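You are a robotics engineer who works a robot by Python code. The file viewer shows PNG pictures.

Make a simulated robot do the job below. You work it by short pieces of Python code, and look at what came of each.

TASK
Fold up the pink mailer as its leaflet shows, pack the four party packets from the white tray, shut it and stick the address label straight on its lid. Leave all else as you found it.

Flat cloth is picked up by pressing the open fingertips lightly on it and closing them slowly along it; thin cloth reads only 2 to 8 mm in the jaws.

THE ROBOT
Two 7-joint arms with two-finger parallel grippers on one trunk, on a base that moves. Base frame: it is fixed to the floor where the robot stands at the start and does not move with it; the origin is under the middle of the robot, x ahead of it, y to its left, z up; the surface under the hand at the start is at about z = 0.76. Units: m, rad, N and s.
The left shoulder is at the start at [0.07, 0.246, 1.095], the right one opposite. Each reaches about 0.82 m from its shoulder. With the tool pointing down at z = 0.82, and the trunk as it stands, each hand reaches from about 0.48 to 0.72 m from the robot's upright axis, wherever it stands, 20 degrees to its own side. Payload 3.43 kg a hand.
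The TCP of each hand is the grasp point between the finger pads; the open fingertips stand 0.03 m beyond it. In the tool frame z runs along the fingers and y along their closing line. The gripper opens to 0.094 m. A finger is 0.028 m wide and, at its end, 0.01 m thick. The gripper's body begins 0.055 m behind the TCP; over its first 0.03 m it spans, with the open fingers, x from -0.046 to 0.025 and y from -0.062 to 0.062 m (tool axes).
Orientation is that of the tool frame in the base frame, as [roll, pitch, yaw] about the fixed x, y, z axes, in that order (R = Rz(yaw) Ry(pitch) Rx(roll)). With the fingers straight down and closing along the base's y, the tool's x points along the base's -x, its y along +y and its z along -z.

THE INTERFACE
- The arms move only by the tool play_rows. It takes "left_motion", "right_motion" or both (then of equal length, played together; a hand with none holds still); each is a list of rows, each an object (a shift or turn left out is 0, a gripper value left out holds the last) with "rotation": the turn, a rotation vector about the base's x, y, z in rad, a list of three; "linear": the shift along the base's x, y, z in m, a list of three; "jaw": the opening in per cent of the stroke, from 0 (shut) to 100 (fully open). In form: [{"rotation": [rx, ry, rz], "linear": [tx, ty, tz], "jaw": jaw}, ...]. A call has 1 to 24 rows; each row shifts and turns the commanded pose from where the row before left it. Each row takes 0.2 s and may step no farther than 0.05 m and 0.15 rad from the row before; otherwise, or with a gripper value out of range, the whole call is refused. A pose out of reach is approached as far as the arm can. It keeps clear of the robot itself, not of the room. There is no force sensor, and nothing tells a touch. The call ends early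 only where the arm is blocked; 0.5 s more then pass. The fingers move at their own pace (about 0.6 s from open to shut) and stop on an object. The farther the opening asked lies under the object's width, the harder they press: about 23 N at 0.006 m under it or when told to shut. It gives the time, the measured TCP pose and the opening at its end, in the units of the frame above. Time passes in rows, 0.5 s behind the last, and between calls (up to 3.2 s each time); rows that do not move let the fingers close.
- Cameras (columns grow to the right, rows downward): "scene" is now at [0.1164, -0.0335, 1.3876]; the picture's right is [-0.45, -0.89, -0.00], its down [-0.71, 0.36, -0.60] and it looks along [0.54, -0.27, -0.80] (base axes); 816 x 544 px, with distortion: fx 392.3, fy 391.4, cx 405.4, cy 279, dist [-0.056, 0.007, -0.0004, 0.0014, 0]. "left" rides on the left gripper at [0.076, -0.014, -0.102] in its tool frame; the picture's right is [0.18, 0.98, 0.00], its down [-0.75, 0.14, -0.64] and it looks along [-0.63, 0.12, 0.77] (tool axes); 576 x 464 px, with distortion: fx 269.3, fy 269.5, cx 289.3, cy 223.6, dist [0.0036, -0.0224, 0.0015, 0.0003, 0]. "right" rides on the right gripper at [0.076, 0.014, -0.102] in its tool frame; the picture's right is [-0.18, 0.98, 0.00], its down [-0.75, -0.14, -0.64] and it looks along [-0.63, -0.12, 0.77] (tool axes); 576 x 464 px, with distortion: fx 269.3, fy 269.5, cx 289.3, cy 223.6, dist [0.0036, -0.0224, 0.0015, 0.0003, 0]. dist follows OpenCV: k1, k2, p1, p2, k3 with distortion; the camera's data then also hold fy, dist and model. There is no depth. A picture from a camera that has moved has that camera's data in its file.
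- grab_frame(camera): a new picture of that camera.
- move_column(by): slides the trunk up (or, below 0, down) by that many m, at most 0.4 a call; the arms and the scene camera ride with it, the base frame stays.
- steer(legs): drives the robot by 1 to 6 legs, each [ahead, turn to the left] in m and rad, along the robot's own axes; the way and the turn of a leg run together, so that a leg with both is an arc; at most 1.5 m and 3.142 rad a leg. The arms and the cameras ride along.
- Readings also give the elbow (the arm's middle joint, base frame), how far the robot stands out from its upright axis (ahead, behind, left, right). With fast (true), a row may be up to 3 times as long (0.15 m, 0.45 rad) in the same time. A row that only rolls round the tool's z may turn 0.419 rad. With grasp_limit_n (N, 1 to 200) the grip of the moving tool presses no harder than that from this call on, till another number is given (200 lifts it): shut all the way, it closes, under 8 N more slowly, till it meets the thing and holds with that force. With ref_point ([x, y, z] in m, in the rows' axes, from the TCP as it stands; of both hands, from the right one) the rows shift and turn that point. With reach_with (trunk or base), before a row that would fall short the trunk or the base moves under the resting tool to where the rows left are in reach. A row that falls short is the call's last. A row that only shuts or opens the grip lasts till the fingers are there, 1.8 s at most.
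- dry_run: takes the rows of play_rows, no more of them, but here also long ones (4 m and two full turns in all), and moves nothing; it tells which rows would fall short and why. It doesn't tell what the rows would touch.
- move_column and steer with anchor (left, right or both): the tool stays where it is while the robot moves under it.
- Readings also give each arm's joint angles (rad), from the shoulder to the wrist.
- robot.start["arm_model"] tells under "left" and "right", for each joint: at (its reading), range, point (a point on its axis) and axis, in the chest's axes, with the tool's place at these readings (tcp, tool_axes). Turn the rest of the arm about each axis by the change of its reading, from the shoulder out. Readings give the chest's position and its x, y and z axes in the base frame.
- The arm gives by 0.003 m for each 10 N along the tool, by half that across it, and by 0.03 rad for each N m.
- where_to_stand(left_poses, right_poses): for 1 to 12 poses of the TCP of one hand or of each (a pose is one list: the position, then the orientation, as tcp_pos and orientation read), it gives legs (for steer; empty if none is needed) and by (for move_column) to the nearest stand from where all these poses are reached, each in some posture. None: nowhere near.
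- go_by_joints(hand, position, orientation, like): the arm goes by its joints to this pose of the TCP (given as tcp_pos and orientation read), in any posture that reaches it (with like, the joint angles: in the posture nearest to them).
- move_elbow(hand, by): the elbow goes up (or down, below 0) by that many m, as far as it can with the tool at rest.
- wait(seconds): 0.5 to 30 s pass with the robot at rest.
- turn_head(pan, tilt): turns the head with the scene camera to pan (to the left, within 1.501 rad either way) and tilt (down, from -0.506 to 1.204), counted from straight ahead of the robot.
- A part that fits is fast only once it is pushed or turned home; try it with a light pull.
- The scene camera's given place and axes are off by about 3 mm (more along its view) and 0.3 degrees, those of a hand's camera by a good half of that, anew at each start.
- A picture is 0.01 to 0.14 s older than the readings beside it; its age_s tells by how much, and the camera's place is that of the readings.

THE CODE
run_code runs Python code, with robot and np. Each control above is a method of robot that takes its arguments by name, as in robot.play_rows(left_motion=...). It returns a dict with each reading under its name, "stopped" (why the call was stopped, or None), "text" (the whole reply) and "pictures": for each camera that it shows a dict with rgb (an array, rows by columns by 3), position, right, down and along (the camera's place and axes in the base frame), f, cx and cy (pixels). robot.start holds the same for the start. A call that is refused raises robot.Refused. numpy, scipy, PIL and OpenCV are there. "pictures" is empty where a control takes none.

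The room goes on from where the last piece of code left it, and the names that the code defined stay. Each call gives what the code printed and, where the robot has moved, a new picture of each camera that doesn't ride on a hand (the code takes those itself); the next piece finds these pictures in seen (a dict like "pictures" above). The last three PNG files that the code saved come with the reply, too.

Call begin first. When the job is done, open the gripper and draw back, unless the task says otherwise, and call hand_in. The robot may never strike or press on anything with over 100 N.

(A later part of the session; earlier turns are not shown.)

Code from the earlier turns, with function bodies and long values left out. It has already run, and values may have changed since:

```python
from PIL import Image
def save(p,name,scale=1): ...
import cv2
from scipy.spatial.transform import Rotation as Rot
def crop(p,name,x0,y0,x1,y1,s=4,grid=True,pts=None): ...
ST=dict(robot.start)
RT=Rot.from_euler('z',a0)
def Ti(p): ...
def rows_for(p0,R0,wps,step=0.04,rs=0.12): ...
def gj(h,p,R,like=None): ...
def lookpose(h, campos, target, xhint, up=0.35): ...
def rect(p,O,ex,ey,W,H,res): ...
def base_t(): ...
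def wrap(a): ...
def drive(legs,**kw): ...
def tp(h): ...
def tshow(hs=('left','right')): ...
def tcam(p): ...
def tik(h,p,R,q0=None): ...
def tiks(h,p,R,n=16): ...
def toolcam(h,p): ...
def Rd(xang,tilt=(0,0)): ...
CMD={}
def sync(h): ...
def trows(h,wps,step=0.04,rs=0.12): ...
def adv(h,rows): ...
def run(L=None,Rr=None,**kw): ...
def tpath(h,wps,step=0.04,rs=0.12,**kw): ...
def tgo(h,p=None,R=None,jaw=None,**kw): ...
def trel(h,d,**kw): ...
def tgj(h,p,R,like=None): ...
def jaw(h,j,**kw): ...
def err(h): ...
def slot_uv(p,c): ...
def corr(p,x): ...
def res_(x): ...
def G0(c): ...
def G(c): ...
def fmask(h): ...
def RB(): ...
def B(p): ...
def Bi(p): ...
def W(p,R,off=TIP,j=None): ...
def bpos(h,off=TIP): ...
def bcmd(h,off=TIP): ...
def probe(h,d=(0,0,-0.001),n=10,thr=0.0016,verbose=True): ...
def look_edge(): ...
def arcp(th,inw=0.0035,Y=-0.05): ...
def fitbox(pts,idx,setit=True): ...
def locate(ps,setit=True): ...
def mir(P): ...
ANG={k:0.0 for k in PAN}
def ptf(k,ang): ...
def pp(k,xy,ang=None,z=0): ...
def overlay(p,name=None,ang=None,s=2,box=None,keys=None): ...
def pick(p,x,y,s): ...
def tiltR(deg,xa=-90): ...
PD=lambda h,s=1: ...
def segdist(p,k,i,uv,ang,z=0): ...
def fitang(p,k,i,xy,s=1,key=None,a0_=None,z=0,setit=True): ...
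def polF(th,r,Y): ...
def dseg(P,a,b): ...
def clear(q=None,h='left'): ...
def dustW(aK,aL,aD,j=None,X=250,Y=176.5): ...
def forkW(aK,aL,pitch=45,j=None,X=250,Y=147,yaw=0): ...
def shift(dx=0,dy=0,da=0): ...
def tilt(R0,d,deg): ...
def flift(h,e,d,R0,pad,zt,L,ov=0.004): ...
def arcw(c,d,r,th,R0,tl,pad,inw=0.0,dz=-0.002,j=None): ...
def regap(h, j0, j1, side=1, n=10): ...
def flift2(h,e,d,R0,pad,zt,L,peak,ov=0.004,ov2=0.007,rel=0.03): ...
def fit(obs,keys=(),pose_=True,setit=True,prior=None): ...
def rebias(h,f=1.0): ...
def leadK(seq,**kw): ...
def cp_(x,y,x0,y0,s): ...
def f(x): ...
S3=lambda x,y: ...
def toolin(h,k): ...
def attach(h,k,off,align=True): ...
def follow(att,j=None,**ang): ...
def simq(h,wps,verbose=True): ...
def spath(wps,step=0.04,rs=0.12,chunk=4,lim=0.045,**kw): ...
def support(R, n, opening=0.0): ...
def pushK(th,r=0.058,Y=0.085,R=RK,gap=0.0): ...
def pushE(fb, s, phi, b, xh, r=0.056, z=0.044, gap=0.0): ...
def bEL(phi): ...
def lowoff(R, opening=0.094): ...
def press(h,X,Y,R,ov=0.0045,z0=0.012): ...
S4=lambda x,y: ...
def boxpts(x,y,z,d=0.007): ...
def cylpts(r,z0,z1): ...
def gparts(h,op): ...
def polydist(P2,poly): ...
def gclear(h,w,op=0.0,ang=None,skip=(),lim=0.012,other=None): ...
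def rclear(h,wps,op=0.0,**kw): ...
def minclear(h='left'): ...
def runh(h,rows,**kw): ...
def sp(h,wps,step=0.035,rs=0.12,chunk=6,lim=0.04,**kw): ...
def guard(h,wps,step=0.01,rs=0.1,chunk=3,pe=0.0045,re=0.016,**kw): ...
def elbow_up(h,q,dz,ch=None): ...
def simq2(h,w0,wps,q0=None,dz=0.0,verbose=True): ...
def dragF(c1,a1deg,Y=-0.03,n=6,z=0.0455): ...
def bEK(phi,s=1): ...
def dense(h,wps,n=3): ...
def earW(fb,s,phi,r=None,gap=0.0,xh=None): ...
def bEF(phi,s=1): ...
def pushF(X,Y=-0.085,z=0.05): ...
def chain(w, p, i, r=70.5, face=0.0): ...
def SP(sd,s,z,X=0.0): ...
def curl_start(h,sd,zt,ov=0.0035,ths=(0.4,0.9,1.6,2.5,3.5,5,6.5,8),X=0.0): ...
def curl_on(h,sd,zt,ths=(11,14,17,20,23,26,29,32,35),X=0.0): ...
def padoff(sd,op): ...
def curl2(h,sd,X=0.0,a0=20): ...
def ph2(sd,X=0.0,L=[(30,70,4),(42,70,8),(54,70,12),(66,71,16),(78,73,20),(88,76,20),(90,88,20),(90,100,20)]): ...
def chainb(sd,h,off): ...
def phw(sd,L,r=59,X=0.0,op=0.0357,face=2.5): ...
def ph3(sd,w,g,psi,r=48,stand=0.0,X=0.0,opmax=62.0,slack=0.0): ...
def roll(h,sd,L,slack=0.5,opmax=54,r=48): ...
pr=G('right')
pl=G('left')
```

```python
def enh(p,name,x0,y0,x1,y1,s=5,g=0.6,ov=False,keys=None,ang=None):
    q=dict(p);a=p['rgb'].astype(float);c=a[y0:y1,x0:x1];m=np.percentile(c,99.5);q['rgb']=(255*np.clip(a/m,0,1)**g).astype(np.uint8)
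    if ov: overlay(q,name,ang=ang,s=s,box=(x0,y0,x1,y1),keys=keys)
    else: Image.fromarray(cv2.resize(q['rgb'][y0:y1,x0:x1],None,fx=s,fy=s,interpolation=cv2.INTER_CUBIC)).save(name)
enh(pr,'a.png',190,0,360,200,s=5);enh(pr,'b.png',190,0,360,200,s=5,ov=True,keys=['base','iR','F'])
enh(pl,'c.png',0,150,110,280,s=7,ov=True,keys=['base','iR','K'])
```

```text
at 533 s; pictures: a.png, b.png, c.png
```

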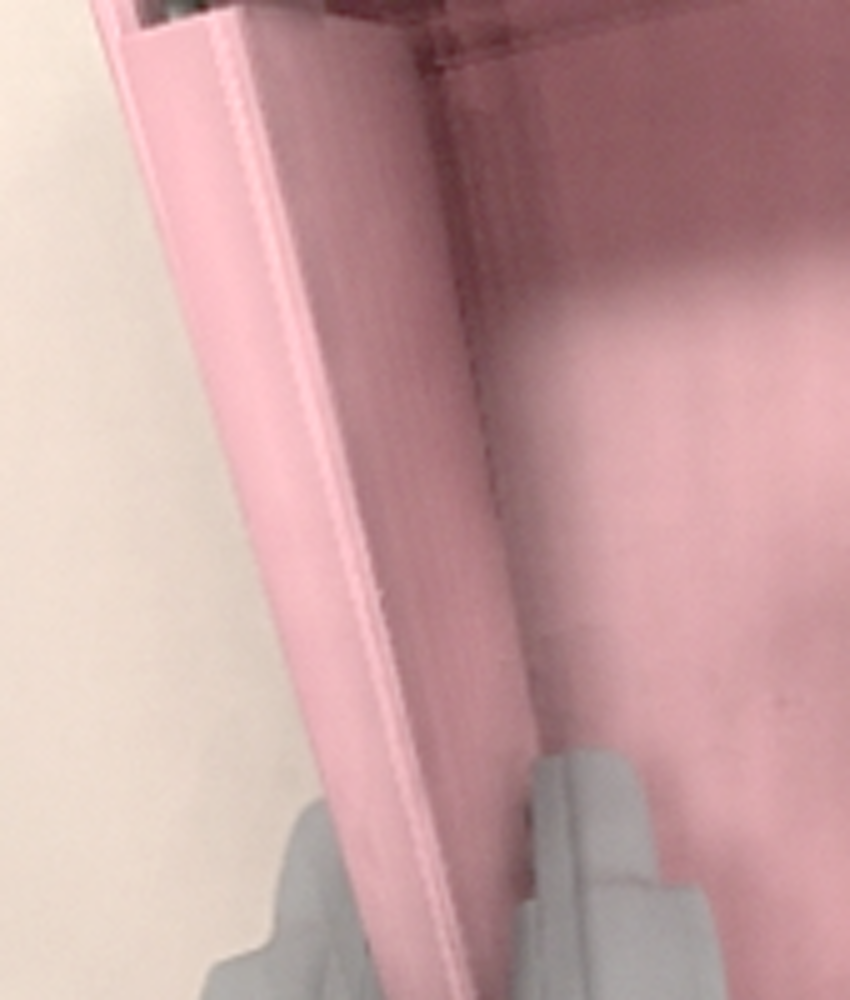

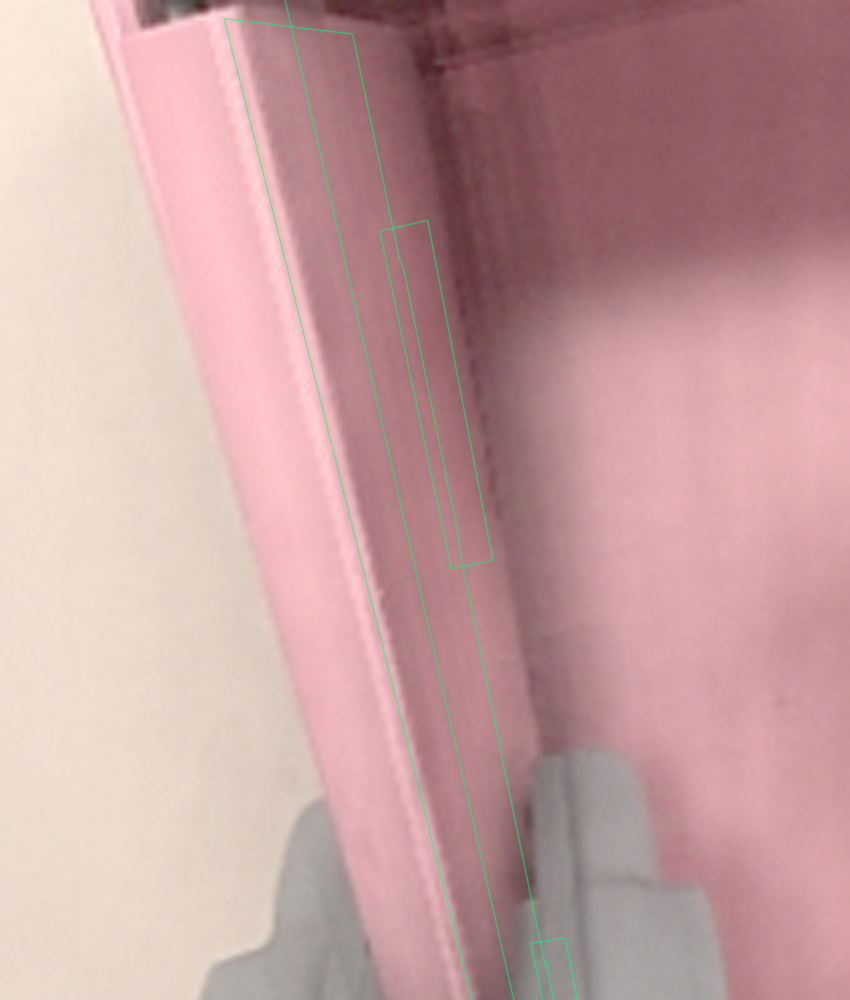

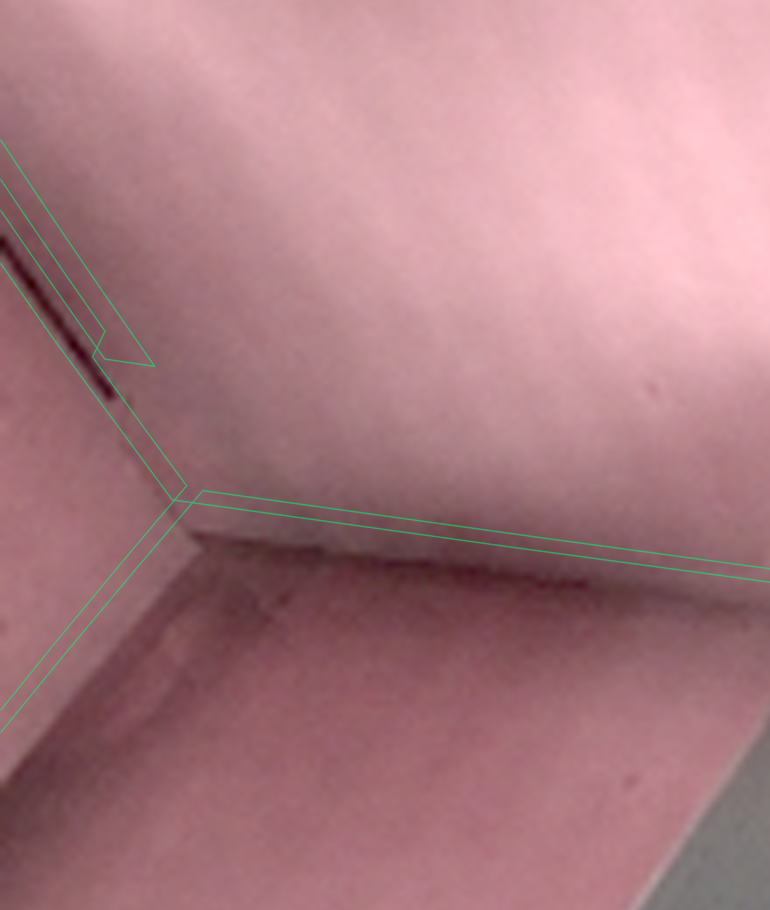

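```python
R0=Rd(180)
def pinchW(sd,op,z,Yo=0.1245,X=0.0,psi=0): return W([X,sd*Yo,z],tilt(Rd(180),np.array([0,-sd,0.]),psi),padoff(sd,op))
print(bpos('right',padoff(-1,0.0131)),bpos('right',padoff(1,0.0131)))
w=pinchW(-1,0.022,0.031,Yo=0.1265);rows=trows('right',[w],0.003);rows[0]['jaw']=22/0.94;runh('right',rows+[{'linear':[0,0,0]}])
tshow(['right']);print(bpos('right',padoff(-1,0.022)),bpos('right',padoff(1,0.022)),err('right'))
pr=G('right');enh(pr,'b.png',190,0,360,200,s=5,ov=True,keys=['base','iR','F'])
pl=G('left');enh(pl,'c.png',0,150,110,280,s=7,ov=True,keys=['base','iR','K'])
```

```text
[ 0.0002 -0.1263  0.0305] [ 0.0003 -0.1132  0.0305]
right tcp [ 0.5455 -0.698   0.8254] x [-0.98  0.21 -0.  ] z [ 0.  0. -1.] open 0.022 q [2.01, -0.24, 0.15, 1.84, -0.12, -0.19, 0.13] elb [ 0.46 -0.68  1.34]
[ 0.0016 -0.1285  0.0327] [ 0.0016 -0.1065  0.0327] (array([ 0.0011, -0.0023,  0.0017]), array([ 0.001, -0.003,  0.   ]))
at 534 s; pictures: scene, b.png, c.png
```

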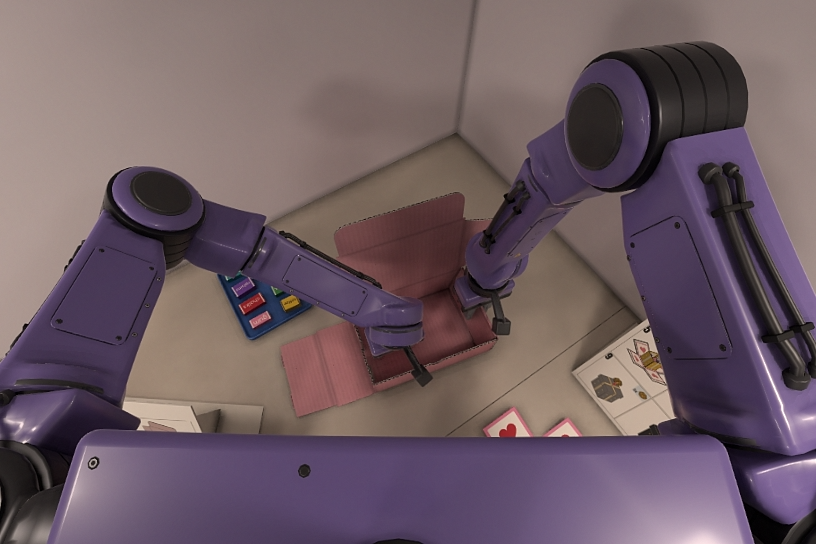

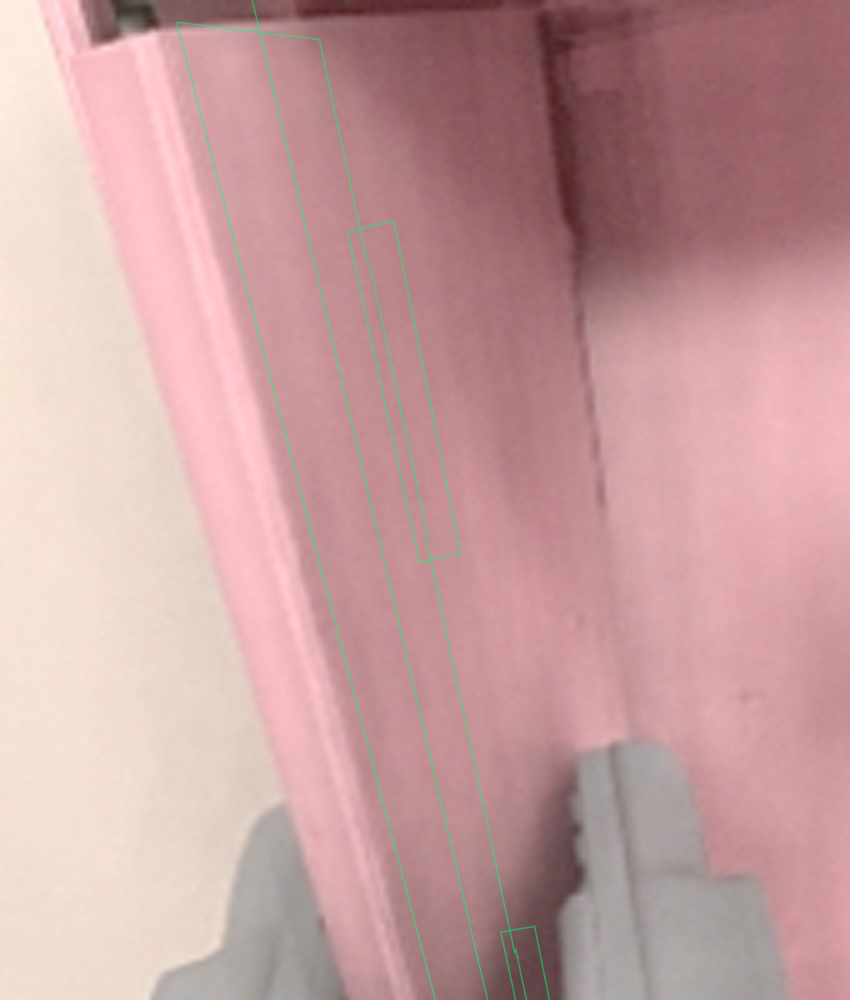

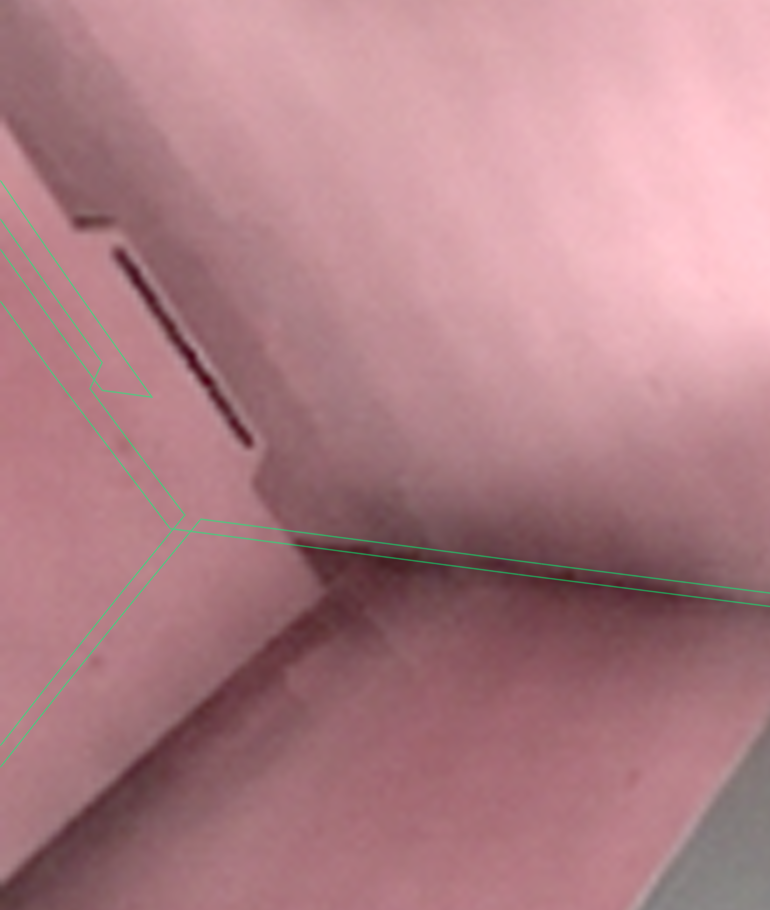

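```python
tpath('right',[pinchW(-1,0.022,0.004,Yo=0.1255)],step=0.006);print(bpos('right',padoff(-1,0.022)),err('right'));tshow(['right'])
rows=[];p0,Rr0=CMD['right']
for op,z in [(0.019,0.0045),(0.016,0.005),(0.013,0.0058),(0.010,0.0066)]:
    w=pinchW(-1,op,z,Yo=0.125);rr=rows_for(RT.apply(p0),RT*Rr0,[(RT.apply(w[0]),RT*w[1])],0.04,0.12);rows+=rr+[{'linear':[0,0,0],'jaw':op/0.00094}];p0,Rr0=w[0],w[1]
runh('right',rows);tshow(['right']);print(err('right'))
jaw('right',0);tshow(['right']);print(err('right'),bpos('right'))
pr=G('right');enh(pr,'b.png',190,0,360,200,s=5,ov=True,keys=['base','iR','F'])
pl=G('left');enh(pl,'c.png',0,150,110,280,s=7,ov=True,keys=['base','iR','K'])
```

```text
[ 0.0008 -0.1276  0.0058] (array([ 0.0003, -0.0023,  0.0018]), array([ 0.001, -0.001,  0.   ]))
right tcp [ 0.5449 -0.697   0.7985] x [-0.98  0.21 -0.  ] z [ 0.  0. -1.] open 0.0231 q [1.91, -0.26, 0.12, 1.76, -0.13, -0.16, 0.12] elb [ 0.47 -0.68  1.32]
right tcp [ 0.544  -0.7009  0.7981] x [-0.98  0.21 -0.  ] z [ 0. -0. -1.] open 0.0134 q [1.92, -0.26, 0.12, 1.76, -0.13, -0.17, 0.12] elb [ 0.47 -0.69  1.31]
(array([ 0.0005, -0.0008, -0.0012]), array([-0.002, -0.001, -0.005]))
right tcp [ 0.5439 -0.7012  0.7985] x [-0.98  0.21 -0.  ] z [ 0. -0. -1.] open 0.0129 q [1.92, -0.26, 0.11, 1.77, -0.13, -0.16, 0.12] elb [ 0.47 -0.69  1.32]
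(array([ 0.0004, -0.0011, -0.0008]), array([-0.005, -0.001, -0.004])) [ 0.0007 -0.1211  0.0058]
at 538 s; pictures: scene, b.png, c.png
```

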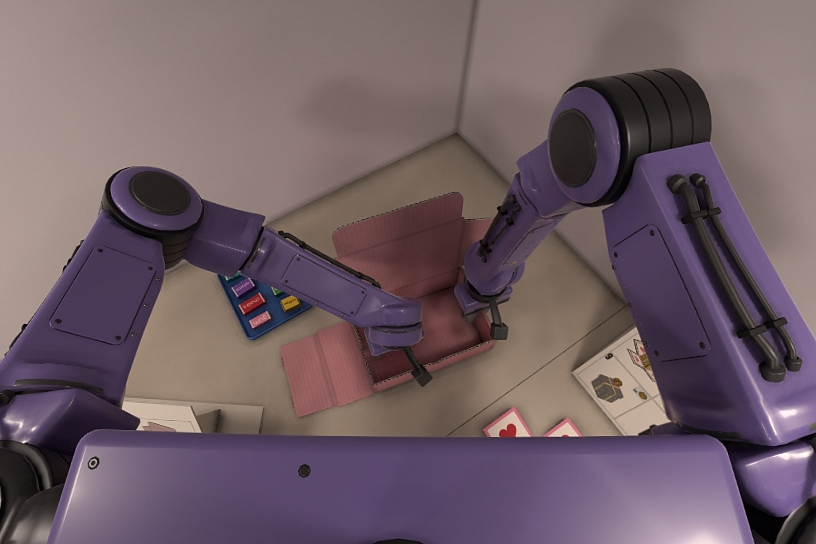

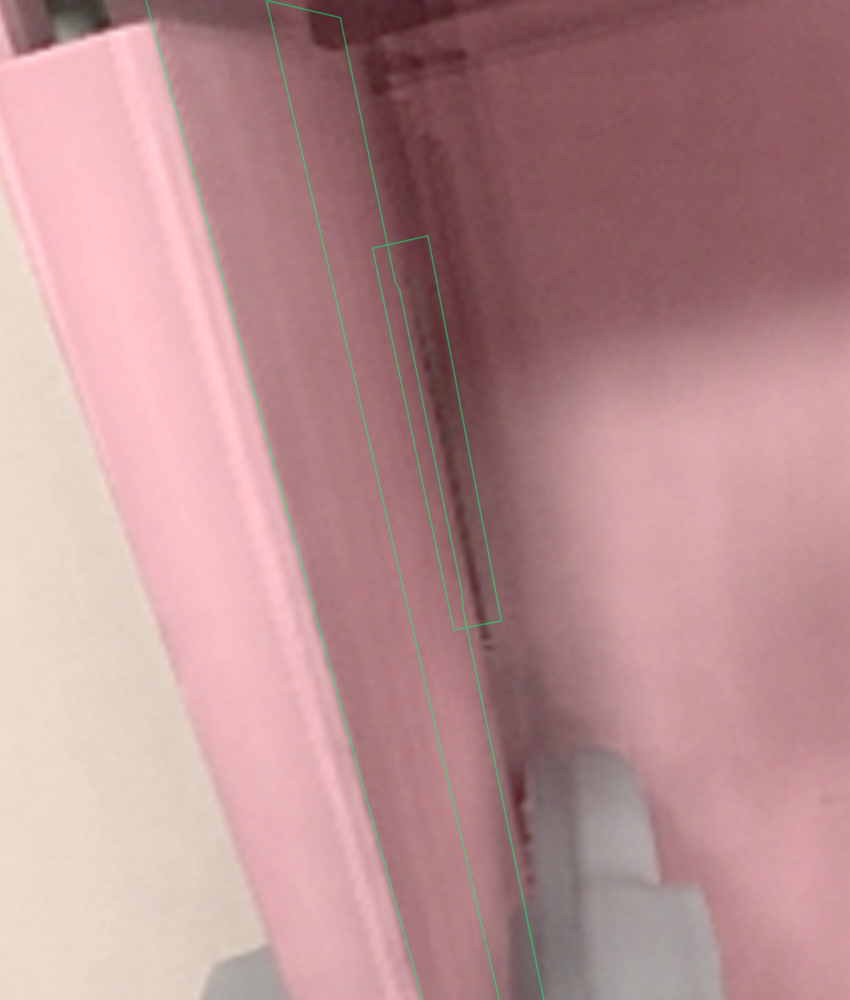

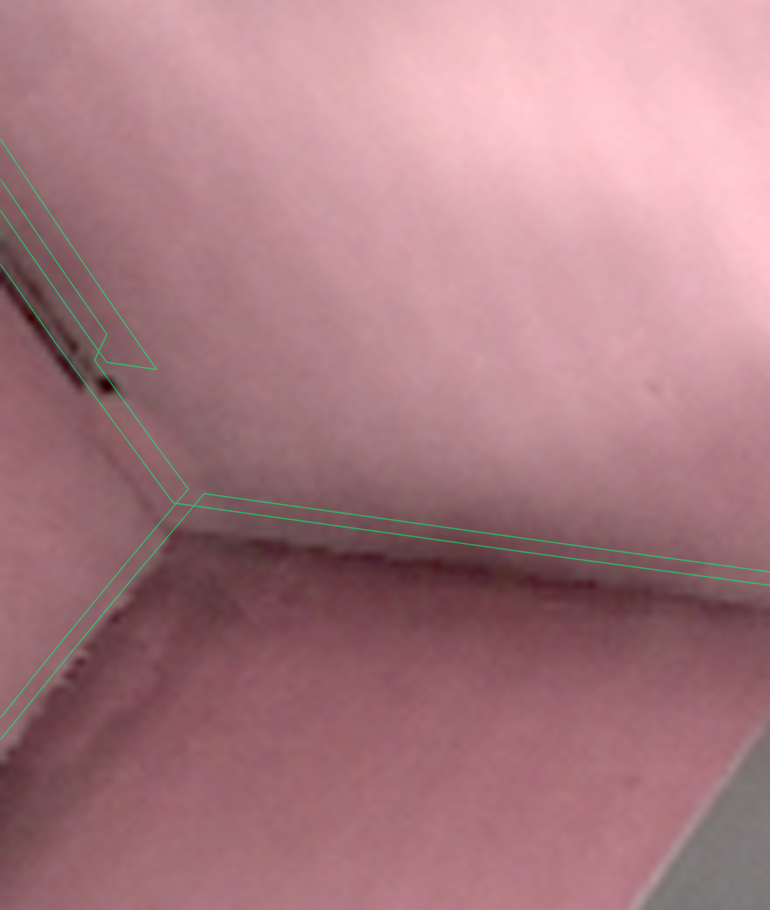

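```python
trel('right',[0,0,-0.004],step=0.002);print(err('right'));trel('right',[0,0,0.002],step=0.002)
jaw('right',19/0.94);tshow(['right']);print(err('right'))
jaw('right',30/0.94);tshow(['right']);print(err('right'))
pr=G('right');enh(pr,'b.png',160,0,360,200,s=5,ov=True,keys=['base','iR','F'])
pl=G('left');enh(pl,'c.png',0,150,110,280,s=7,ov=True,keys=['base','iR','K'])
```

```text
(array([ 0.0015, -0.002 ,  0.0024]), array([-0.004, -0.001, -0.004]))
right tcp [ 0.545  -0.7013  0.7975] x [-0.98  0.21 -0.  ] z [ 0.  0. -1.] open 0.019 q [1.91, -0.26, 0.11, 1.76, -0.13, -0.16, 0.12] elb [ 0.47 -0.69  1.32]
(array([ 0.0016, -0.0011,  0.0002]), array([ 0.001, -0.002,  0.001]))
right tcp [ 0.5451 -0.7016  0.7977] x [-0.98  0.21 -0.  ] z [ 0.  0. -1.] open 0.0303 q [1.92, -0.25, 0.11, 1.76, -0.13, -0.16, 0.12] elb [ 0.47 -0.69  1.32]
(array([ 0.0017, -0.0015,  0.0004]), array([ 0.001, -0.004,  0.001]))
at 542 s; pictures: scene, b.png, c.png
```

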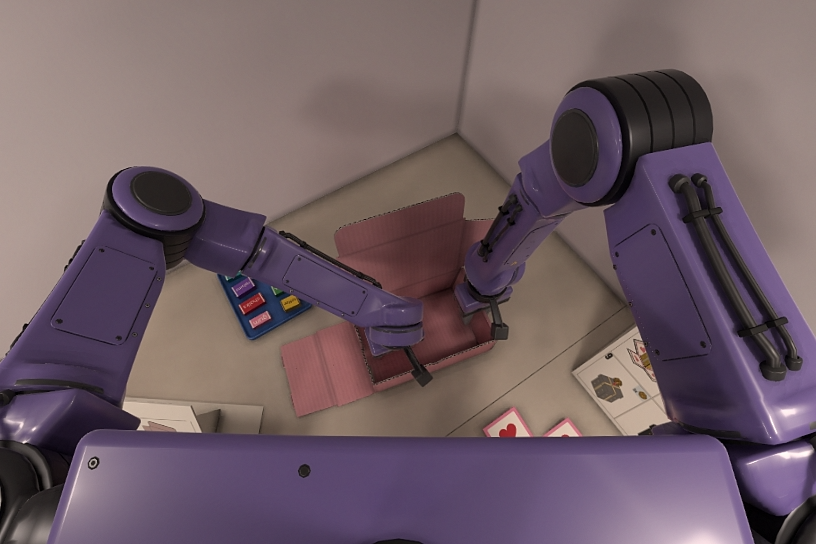

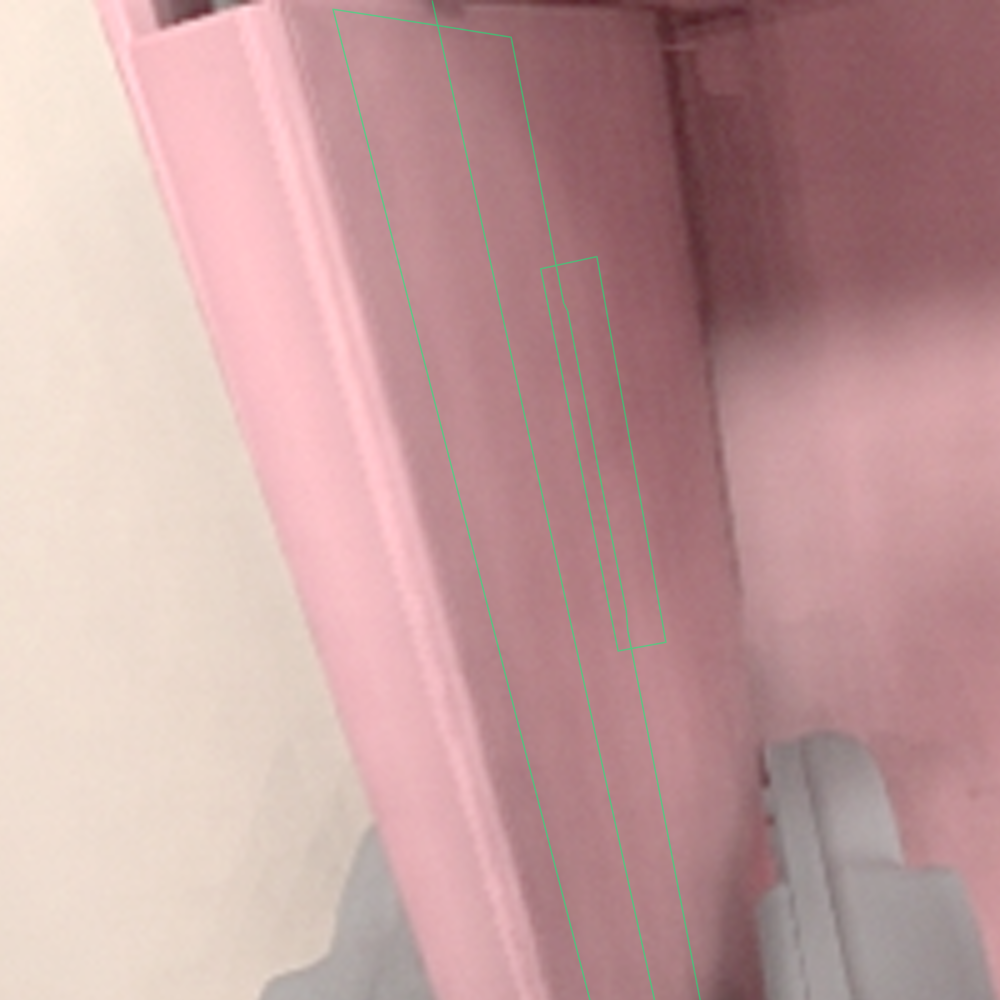

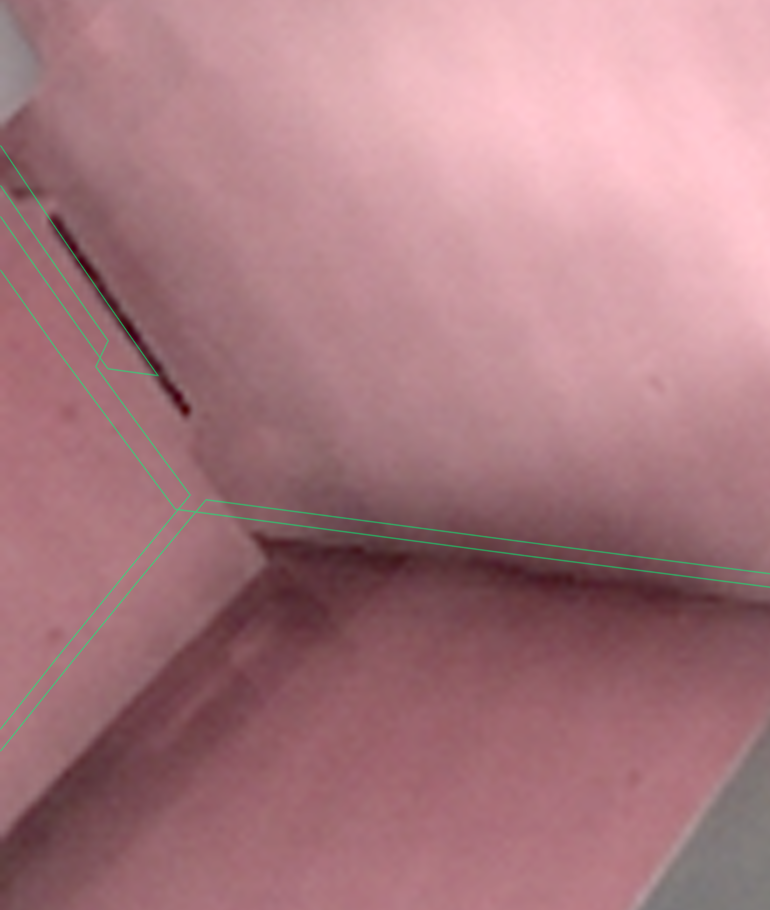

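```python
def closeto(h,sd,L,Yo=0.1268,X=0.0):
    rows=[];p0,Rr0=CMD[h]
    for op,z,psi in L:
        w=pinchW(sd,max(op,0.013),z,Yo=Yo,X=X,psi=psi);rr=rows_for(RT.apply(p0),RT*Rr0,[(RT.apply(w[0]),RT*w[1])],0.004,0.03);rows+=rr+[{'linear':[0,0,0],'jaw':op/0.00094}];p0,Rr0=w[0],w[1]
    runh(h,rows);tshow([h]);print(err(h),bpos(h).round(4))
closeto('right',-1,[(0.030,0.016,0),(0.025,0.014,0),(0.021,0.011,0),(0.0175,0.008,0),(0.0142,0.004,0),(0.0,0.002,0)])
pr=G('right');enh(pr,'b.png',160,0,360,200,s=5,ov=True,keys=['base','iR','F'])
pl=G('left');enh(pl,'c.png',0,150,110,280,s=7)
```

```text
right tcp [ 0.5445 -0.7011  0.7976] x [-0.98  0.21 -0.  ] z [ 0. -0. -1.] open 0.0127 q [1.92, -0.25, 0.11, 1.76, -0.13, -0.16, 0.12] elb [ 0.47 -0.69  1.32]
(array([ 0.0011, -0.0007,  0.0029]), array([-0.003, -0.002, -0.006])) [ 0.0013 -0.1208  0.0049]
at 547 s; pictures: scene, b.png, c.png
```

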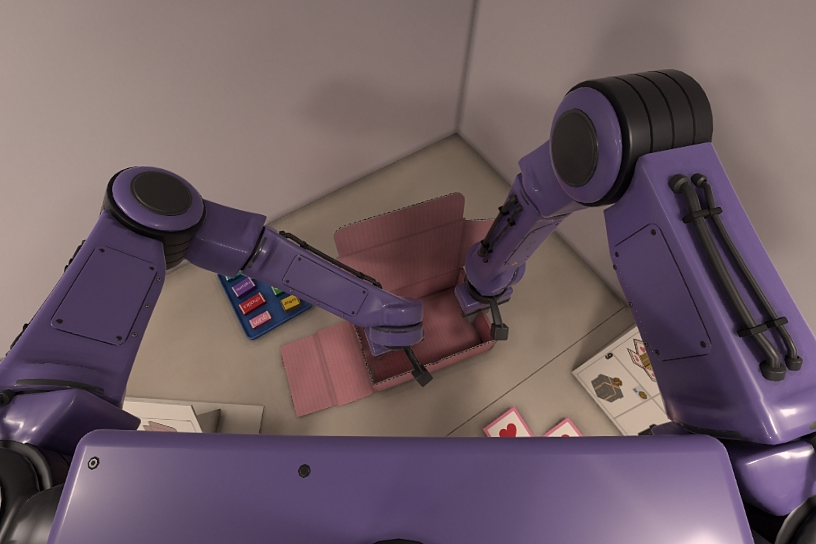

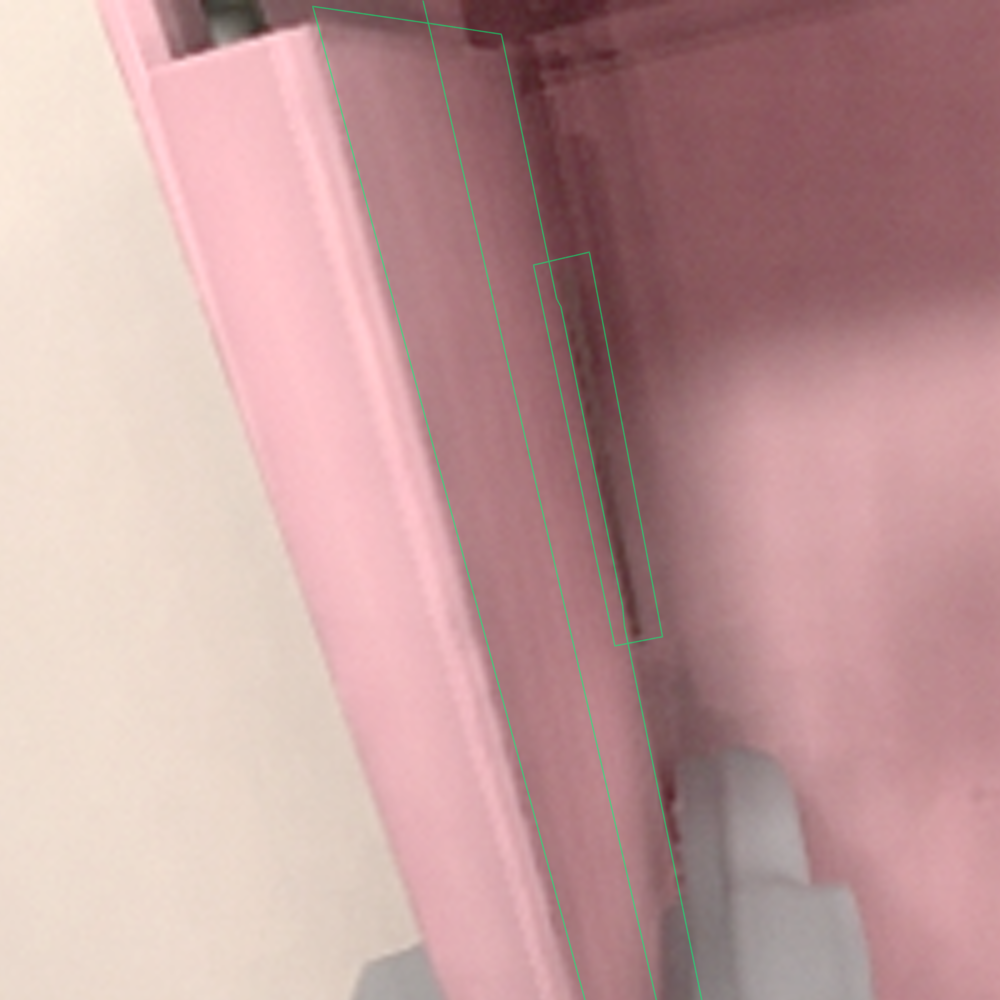

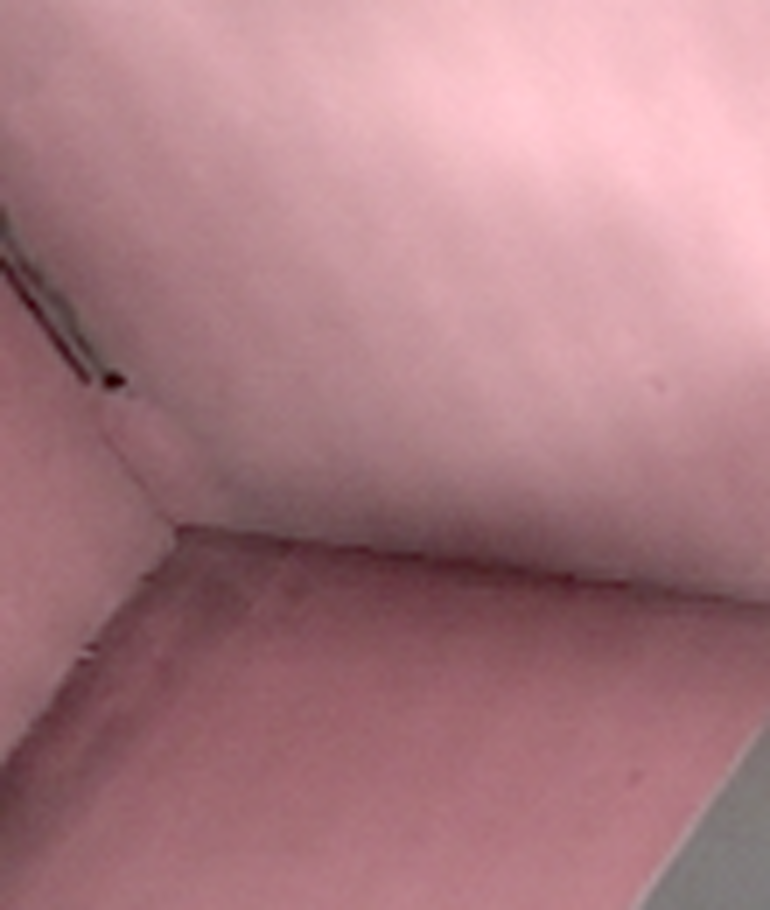

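```python
ims=[]
def snap():
    pl=G('left');c=pl['rgb'][160:250,0:70].astype(float);c=(255*np.clip(c/np.percentile(c,99.5),0,1)**0.6).astype(np.uint8);ims.append(cv2.resize(c,None,fx=6,fy=6,interpolation=cv2.INTER_CUBIC))
snap()
for op in (15.8,19,23):
    jaw('right',op/0.94);print(ST['right_opening'],err('right'));snap()
Image.fromarray(np.hstack(ims)).save('c.png')
pr=G('right');enh(pr,'b.png',160,0,360,200,s=5,ov=True,keys=['base','iR','F'])
```

```text
0.0163 (array([ 0.0008, -0.0019,  0.0013]), array([-0.002, -0.004,  0.   ]))
0.0197 (array([ 0.0006, -0.0025,  0.0013]), array([-0.002, -0.005,  0.001]))
0.023 (array([ 0.0001, -0.002 ,  0.0024]), array([-0.001,  0.   ,  0.002]))
at 549 s; pictures: scene, c.png, b.png
```

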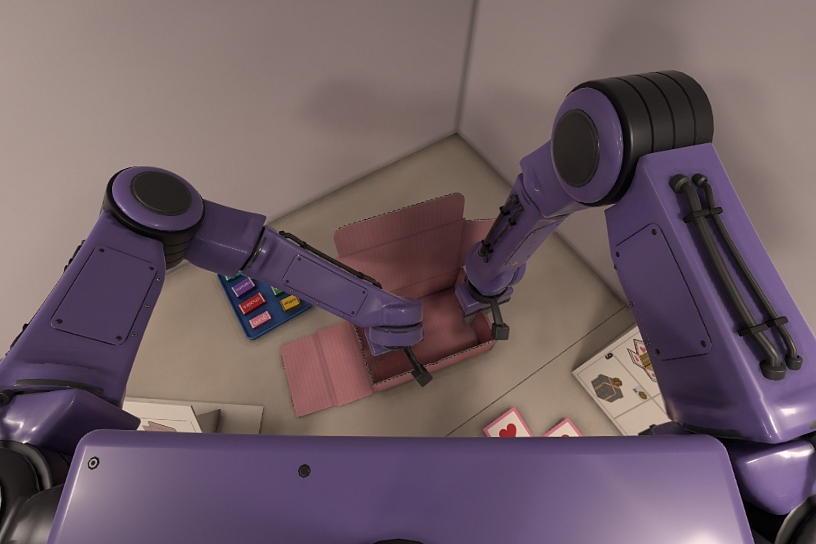

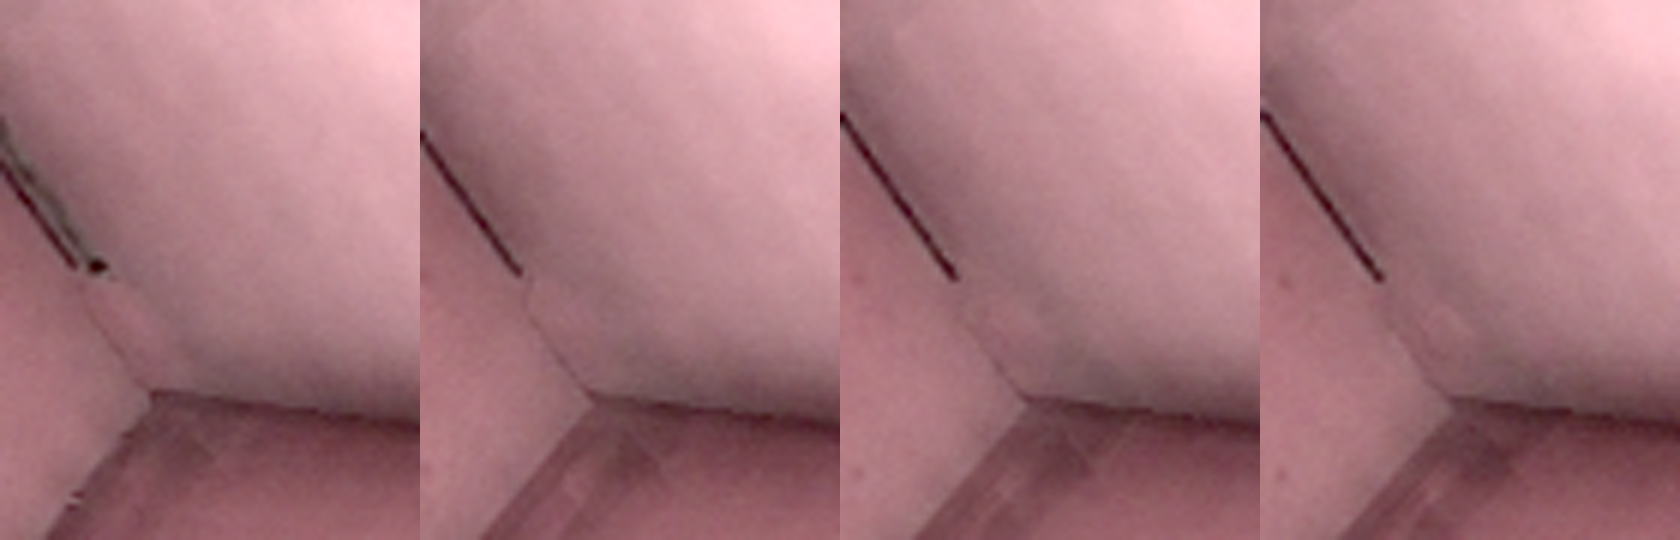

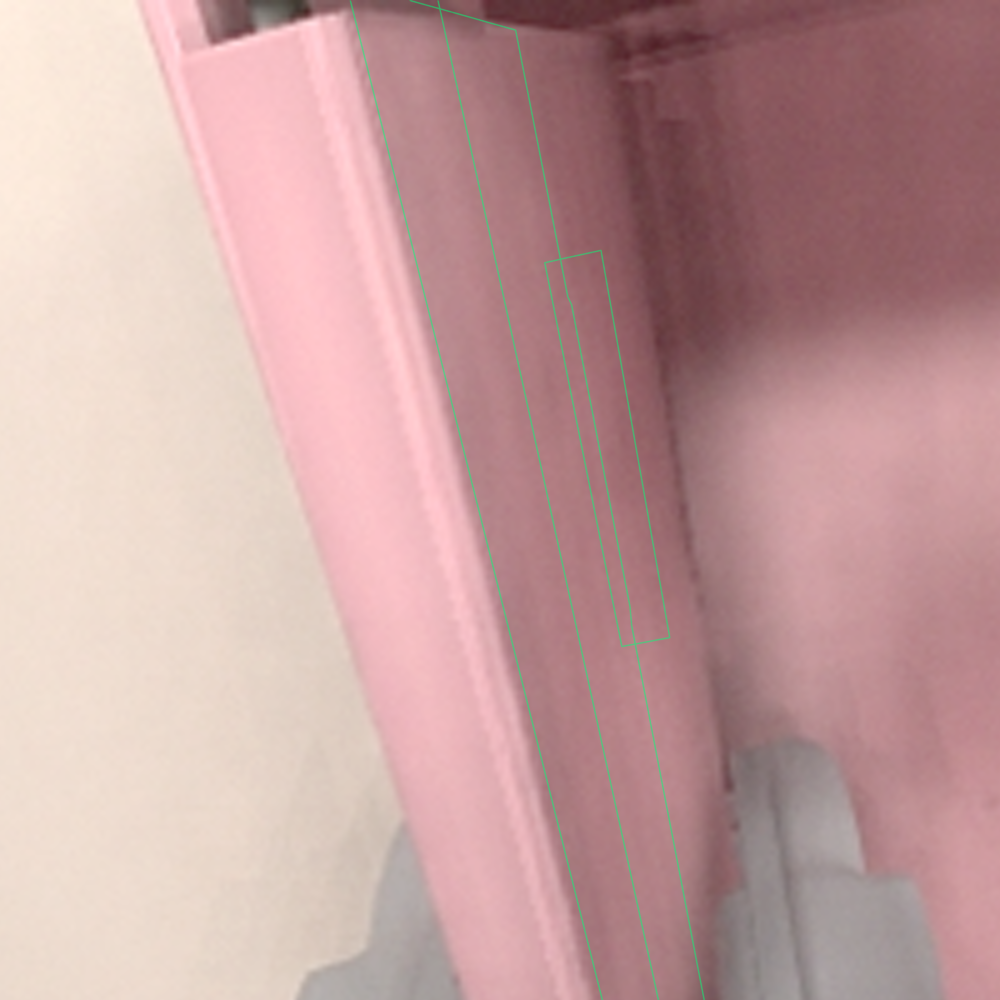

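```python
def cockW(sd,op,ztip,psi,Yo=0.1268,X=0.0):
    # outer finger rests on the top of the wall; pose given by the outer finger's point at the wall's top
    l=(0.072-ztip);return W([X,sd*Yo,0.072],tilt(Rd(180),np.array([0,-sd,0.]),psi),np.array([0,sd*op/2,0.03-l]))
ims=[]
tpath('right',[cockW(-1,0.023,0.008,-1.5)],step=0.003,rs=0.01)
rows=[];p0,Rr0=CMD['right']
for op,z,psi in [(0.019,0.008,-2.5),(0.0158,0.007,-3),(0.0,0.006,-3)]:
    w=cockW(-1,max(op,0.0135),z,psi);rr=rows_for(RT.apply(p0),RT*Rr0,[(RT.apply(w[0]),RT*w[1])],0.004,0.03);rows+=rr+[{'linear':[0,0,0],'jaw':op/0.00094}];p0,Rr0=w[0],w[1]
runh('right',rows);print(ST['right_opening'],err('right'),bpos('right',padoff(1,ST['right_opening'])).round(4));snap()
for i in range(2):
    trel('right',[0,0,-0.003],step=0.0015);print(ST['right_opening'],err('right'),bpos('right',padoff(1,ST['right_opening'])).round(4));snap()
Image.fromarray(np.hstack(ims)).save('c.png')
pr=G('right');enh(pr,'b.png',160,0,360,200,s=5,ov=True,keys=['base','iR','F'])
```

```text
0.0135 (array([-0.    ,  0.0005,  0.0022]), array([ 0.015, -0.005, -0.006])) [-0.     -0.1158  0.0077]
0.0135 (array([-0.    ,  0.0005,  0.0052]), array([ 0.015, -0.005, -0.006])) [-0.     -0.1158  0.0077]
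0.0135 (array([-0.    ,  0.0005,  0.008 ]), array([ 0.018, -0.007, -0.005])) [-0.     -0.1157  0.0075]
at 553 s; pictures: scene, c.png, b.png
```

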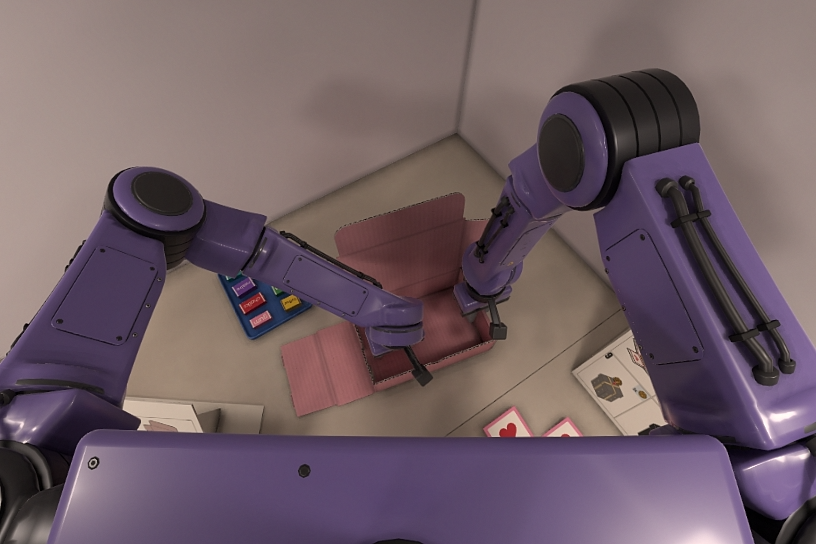

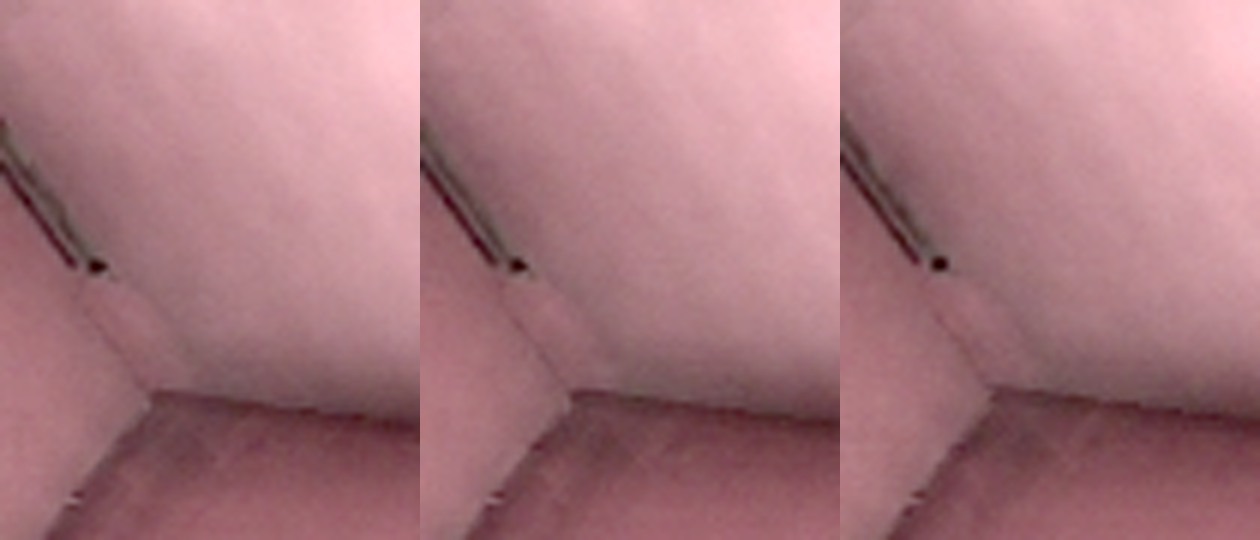

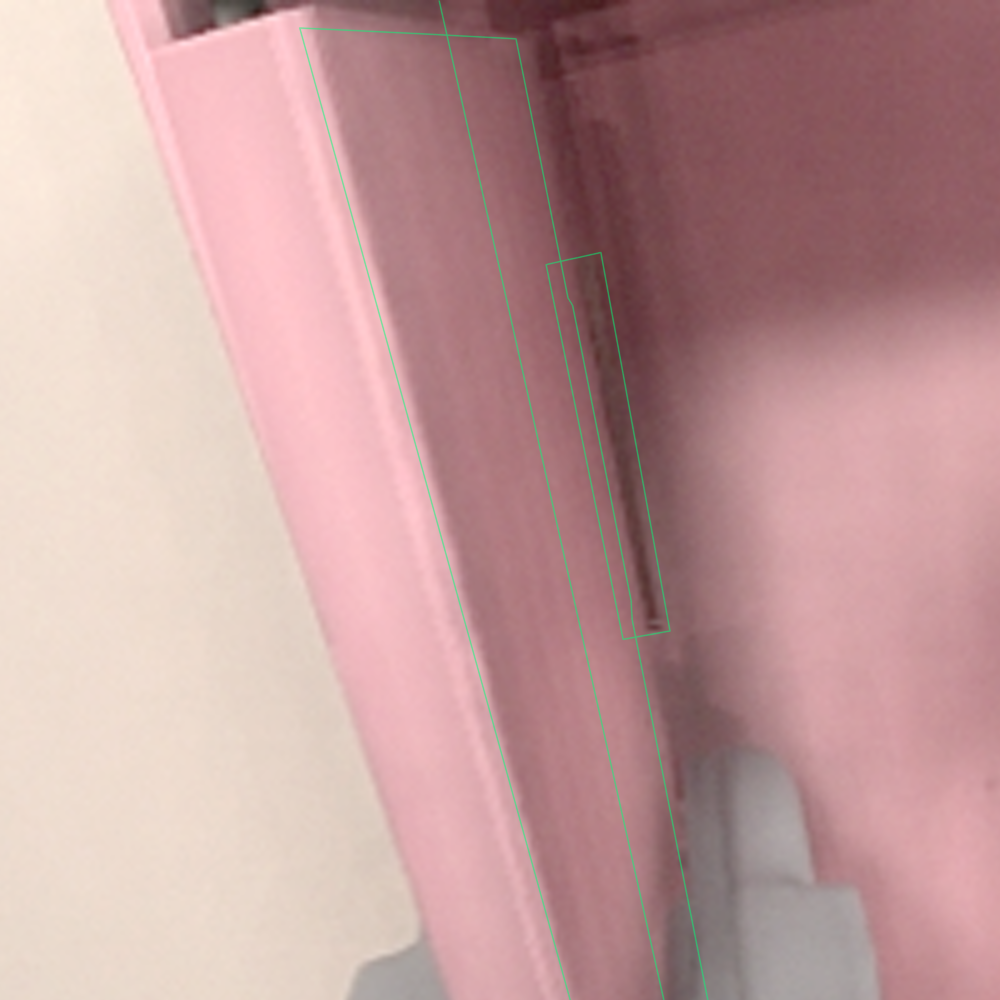

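```python
ims=[]
trel('right',[0,0,0.004],step=0.002);print(ST['right_opening'],err('right'));snap()
tpath('right',[pinchW(-1,0.0135,0.0045,Yo=0.127)],step=0.003,rs=0.015);print(ST['right_opening'],err('right'));snap()
for op in (17,22):
    jaw('right',op/0.94);print(ST['right_opening'],err('right'));snap()
Image.fromarray(np.hstack(ims)).save('c.png')
pr=G('right');enh(pr,'b.png',160,0,360,200,s=5,ov=True,keys=['base','iR','F'])
```

```text
0.0134 (array([-0.    ,  0.0005,  0.004 ]), array([ 0.017, -0.009, -0.005]))
0.0125 (array([-0.0002, -0.0006,  0.0031]), array([-0.004, -0.004, -0.006]))
0.0171 (array([-0.0004, -0.001 ,  0.002 ]), array([-0.005, -0.005, -0.007]))
0.0222 (array([-0.0007, -0.0006,  0.0016]), array([-0.   ,  0.001, -0.006]))
at 556 s; pictures: scene, c.png, b.png
```

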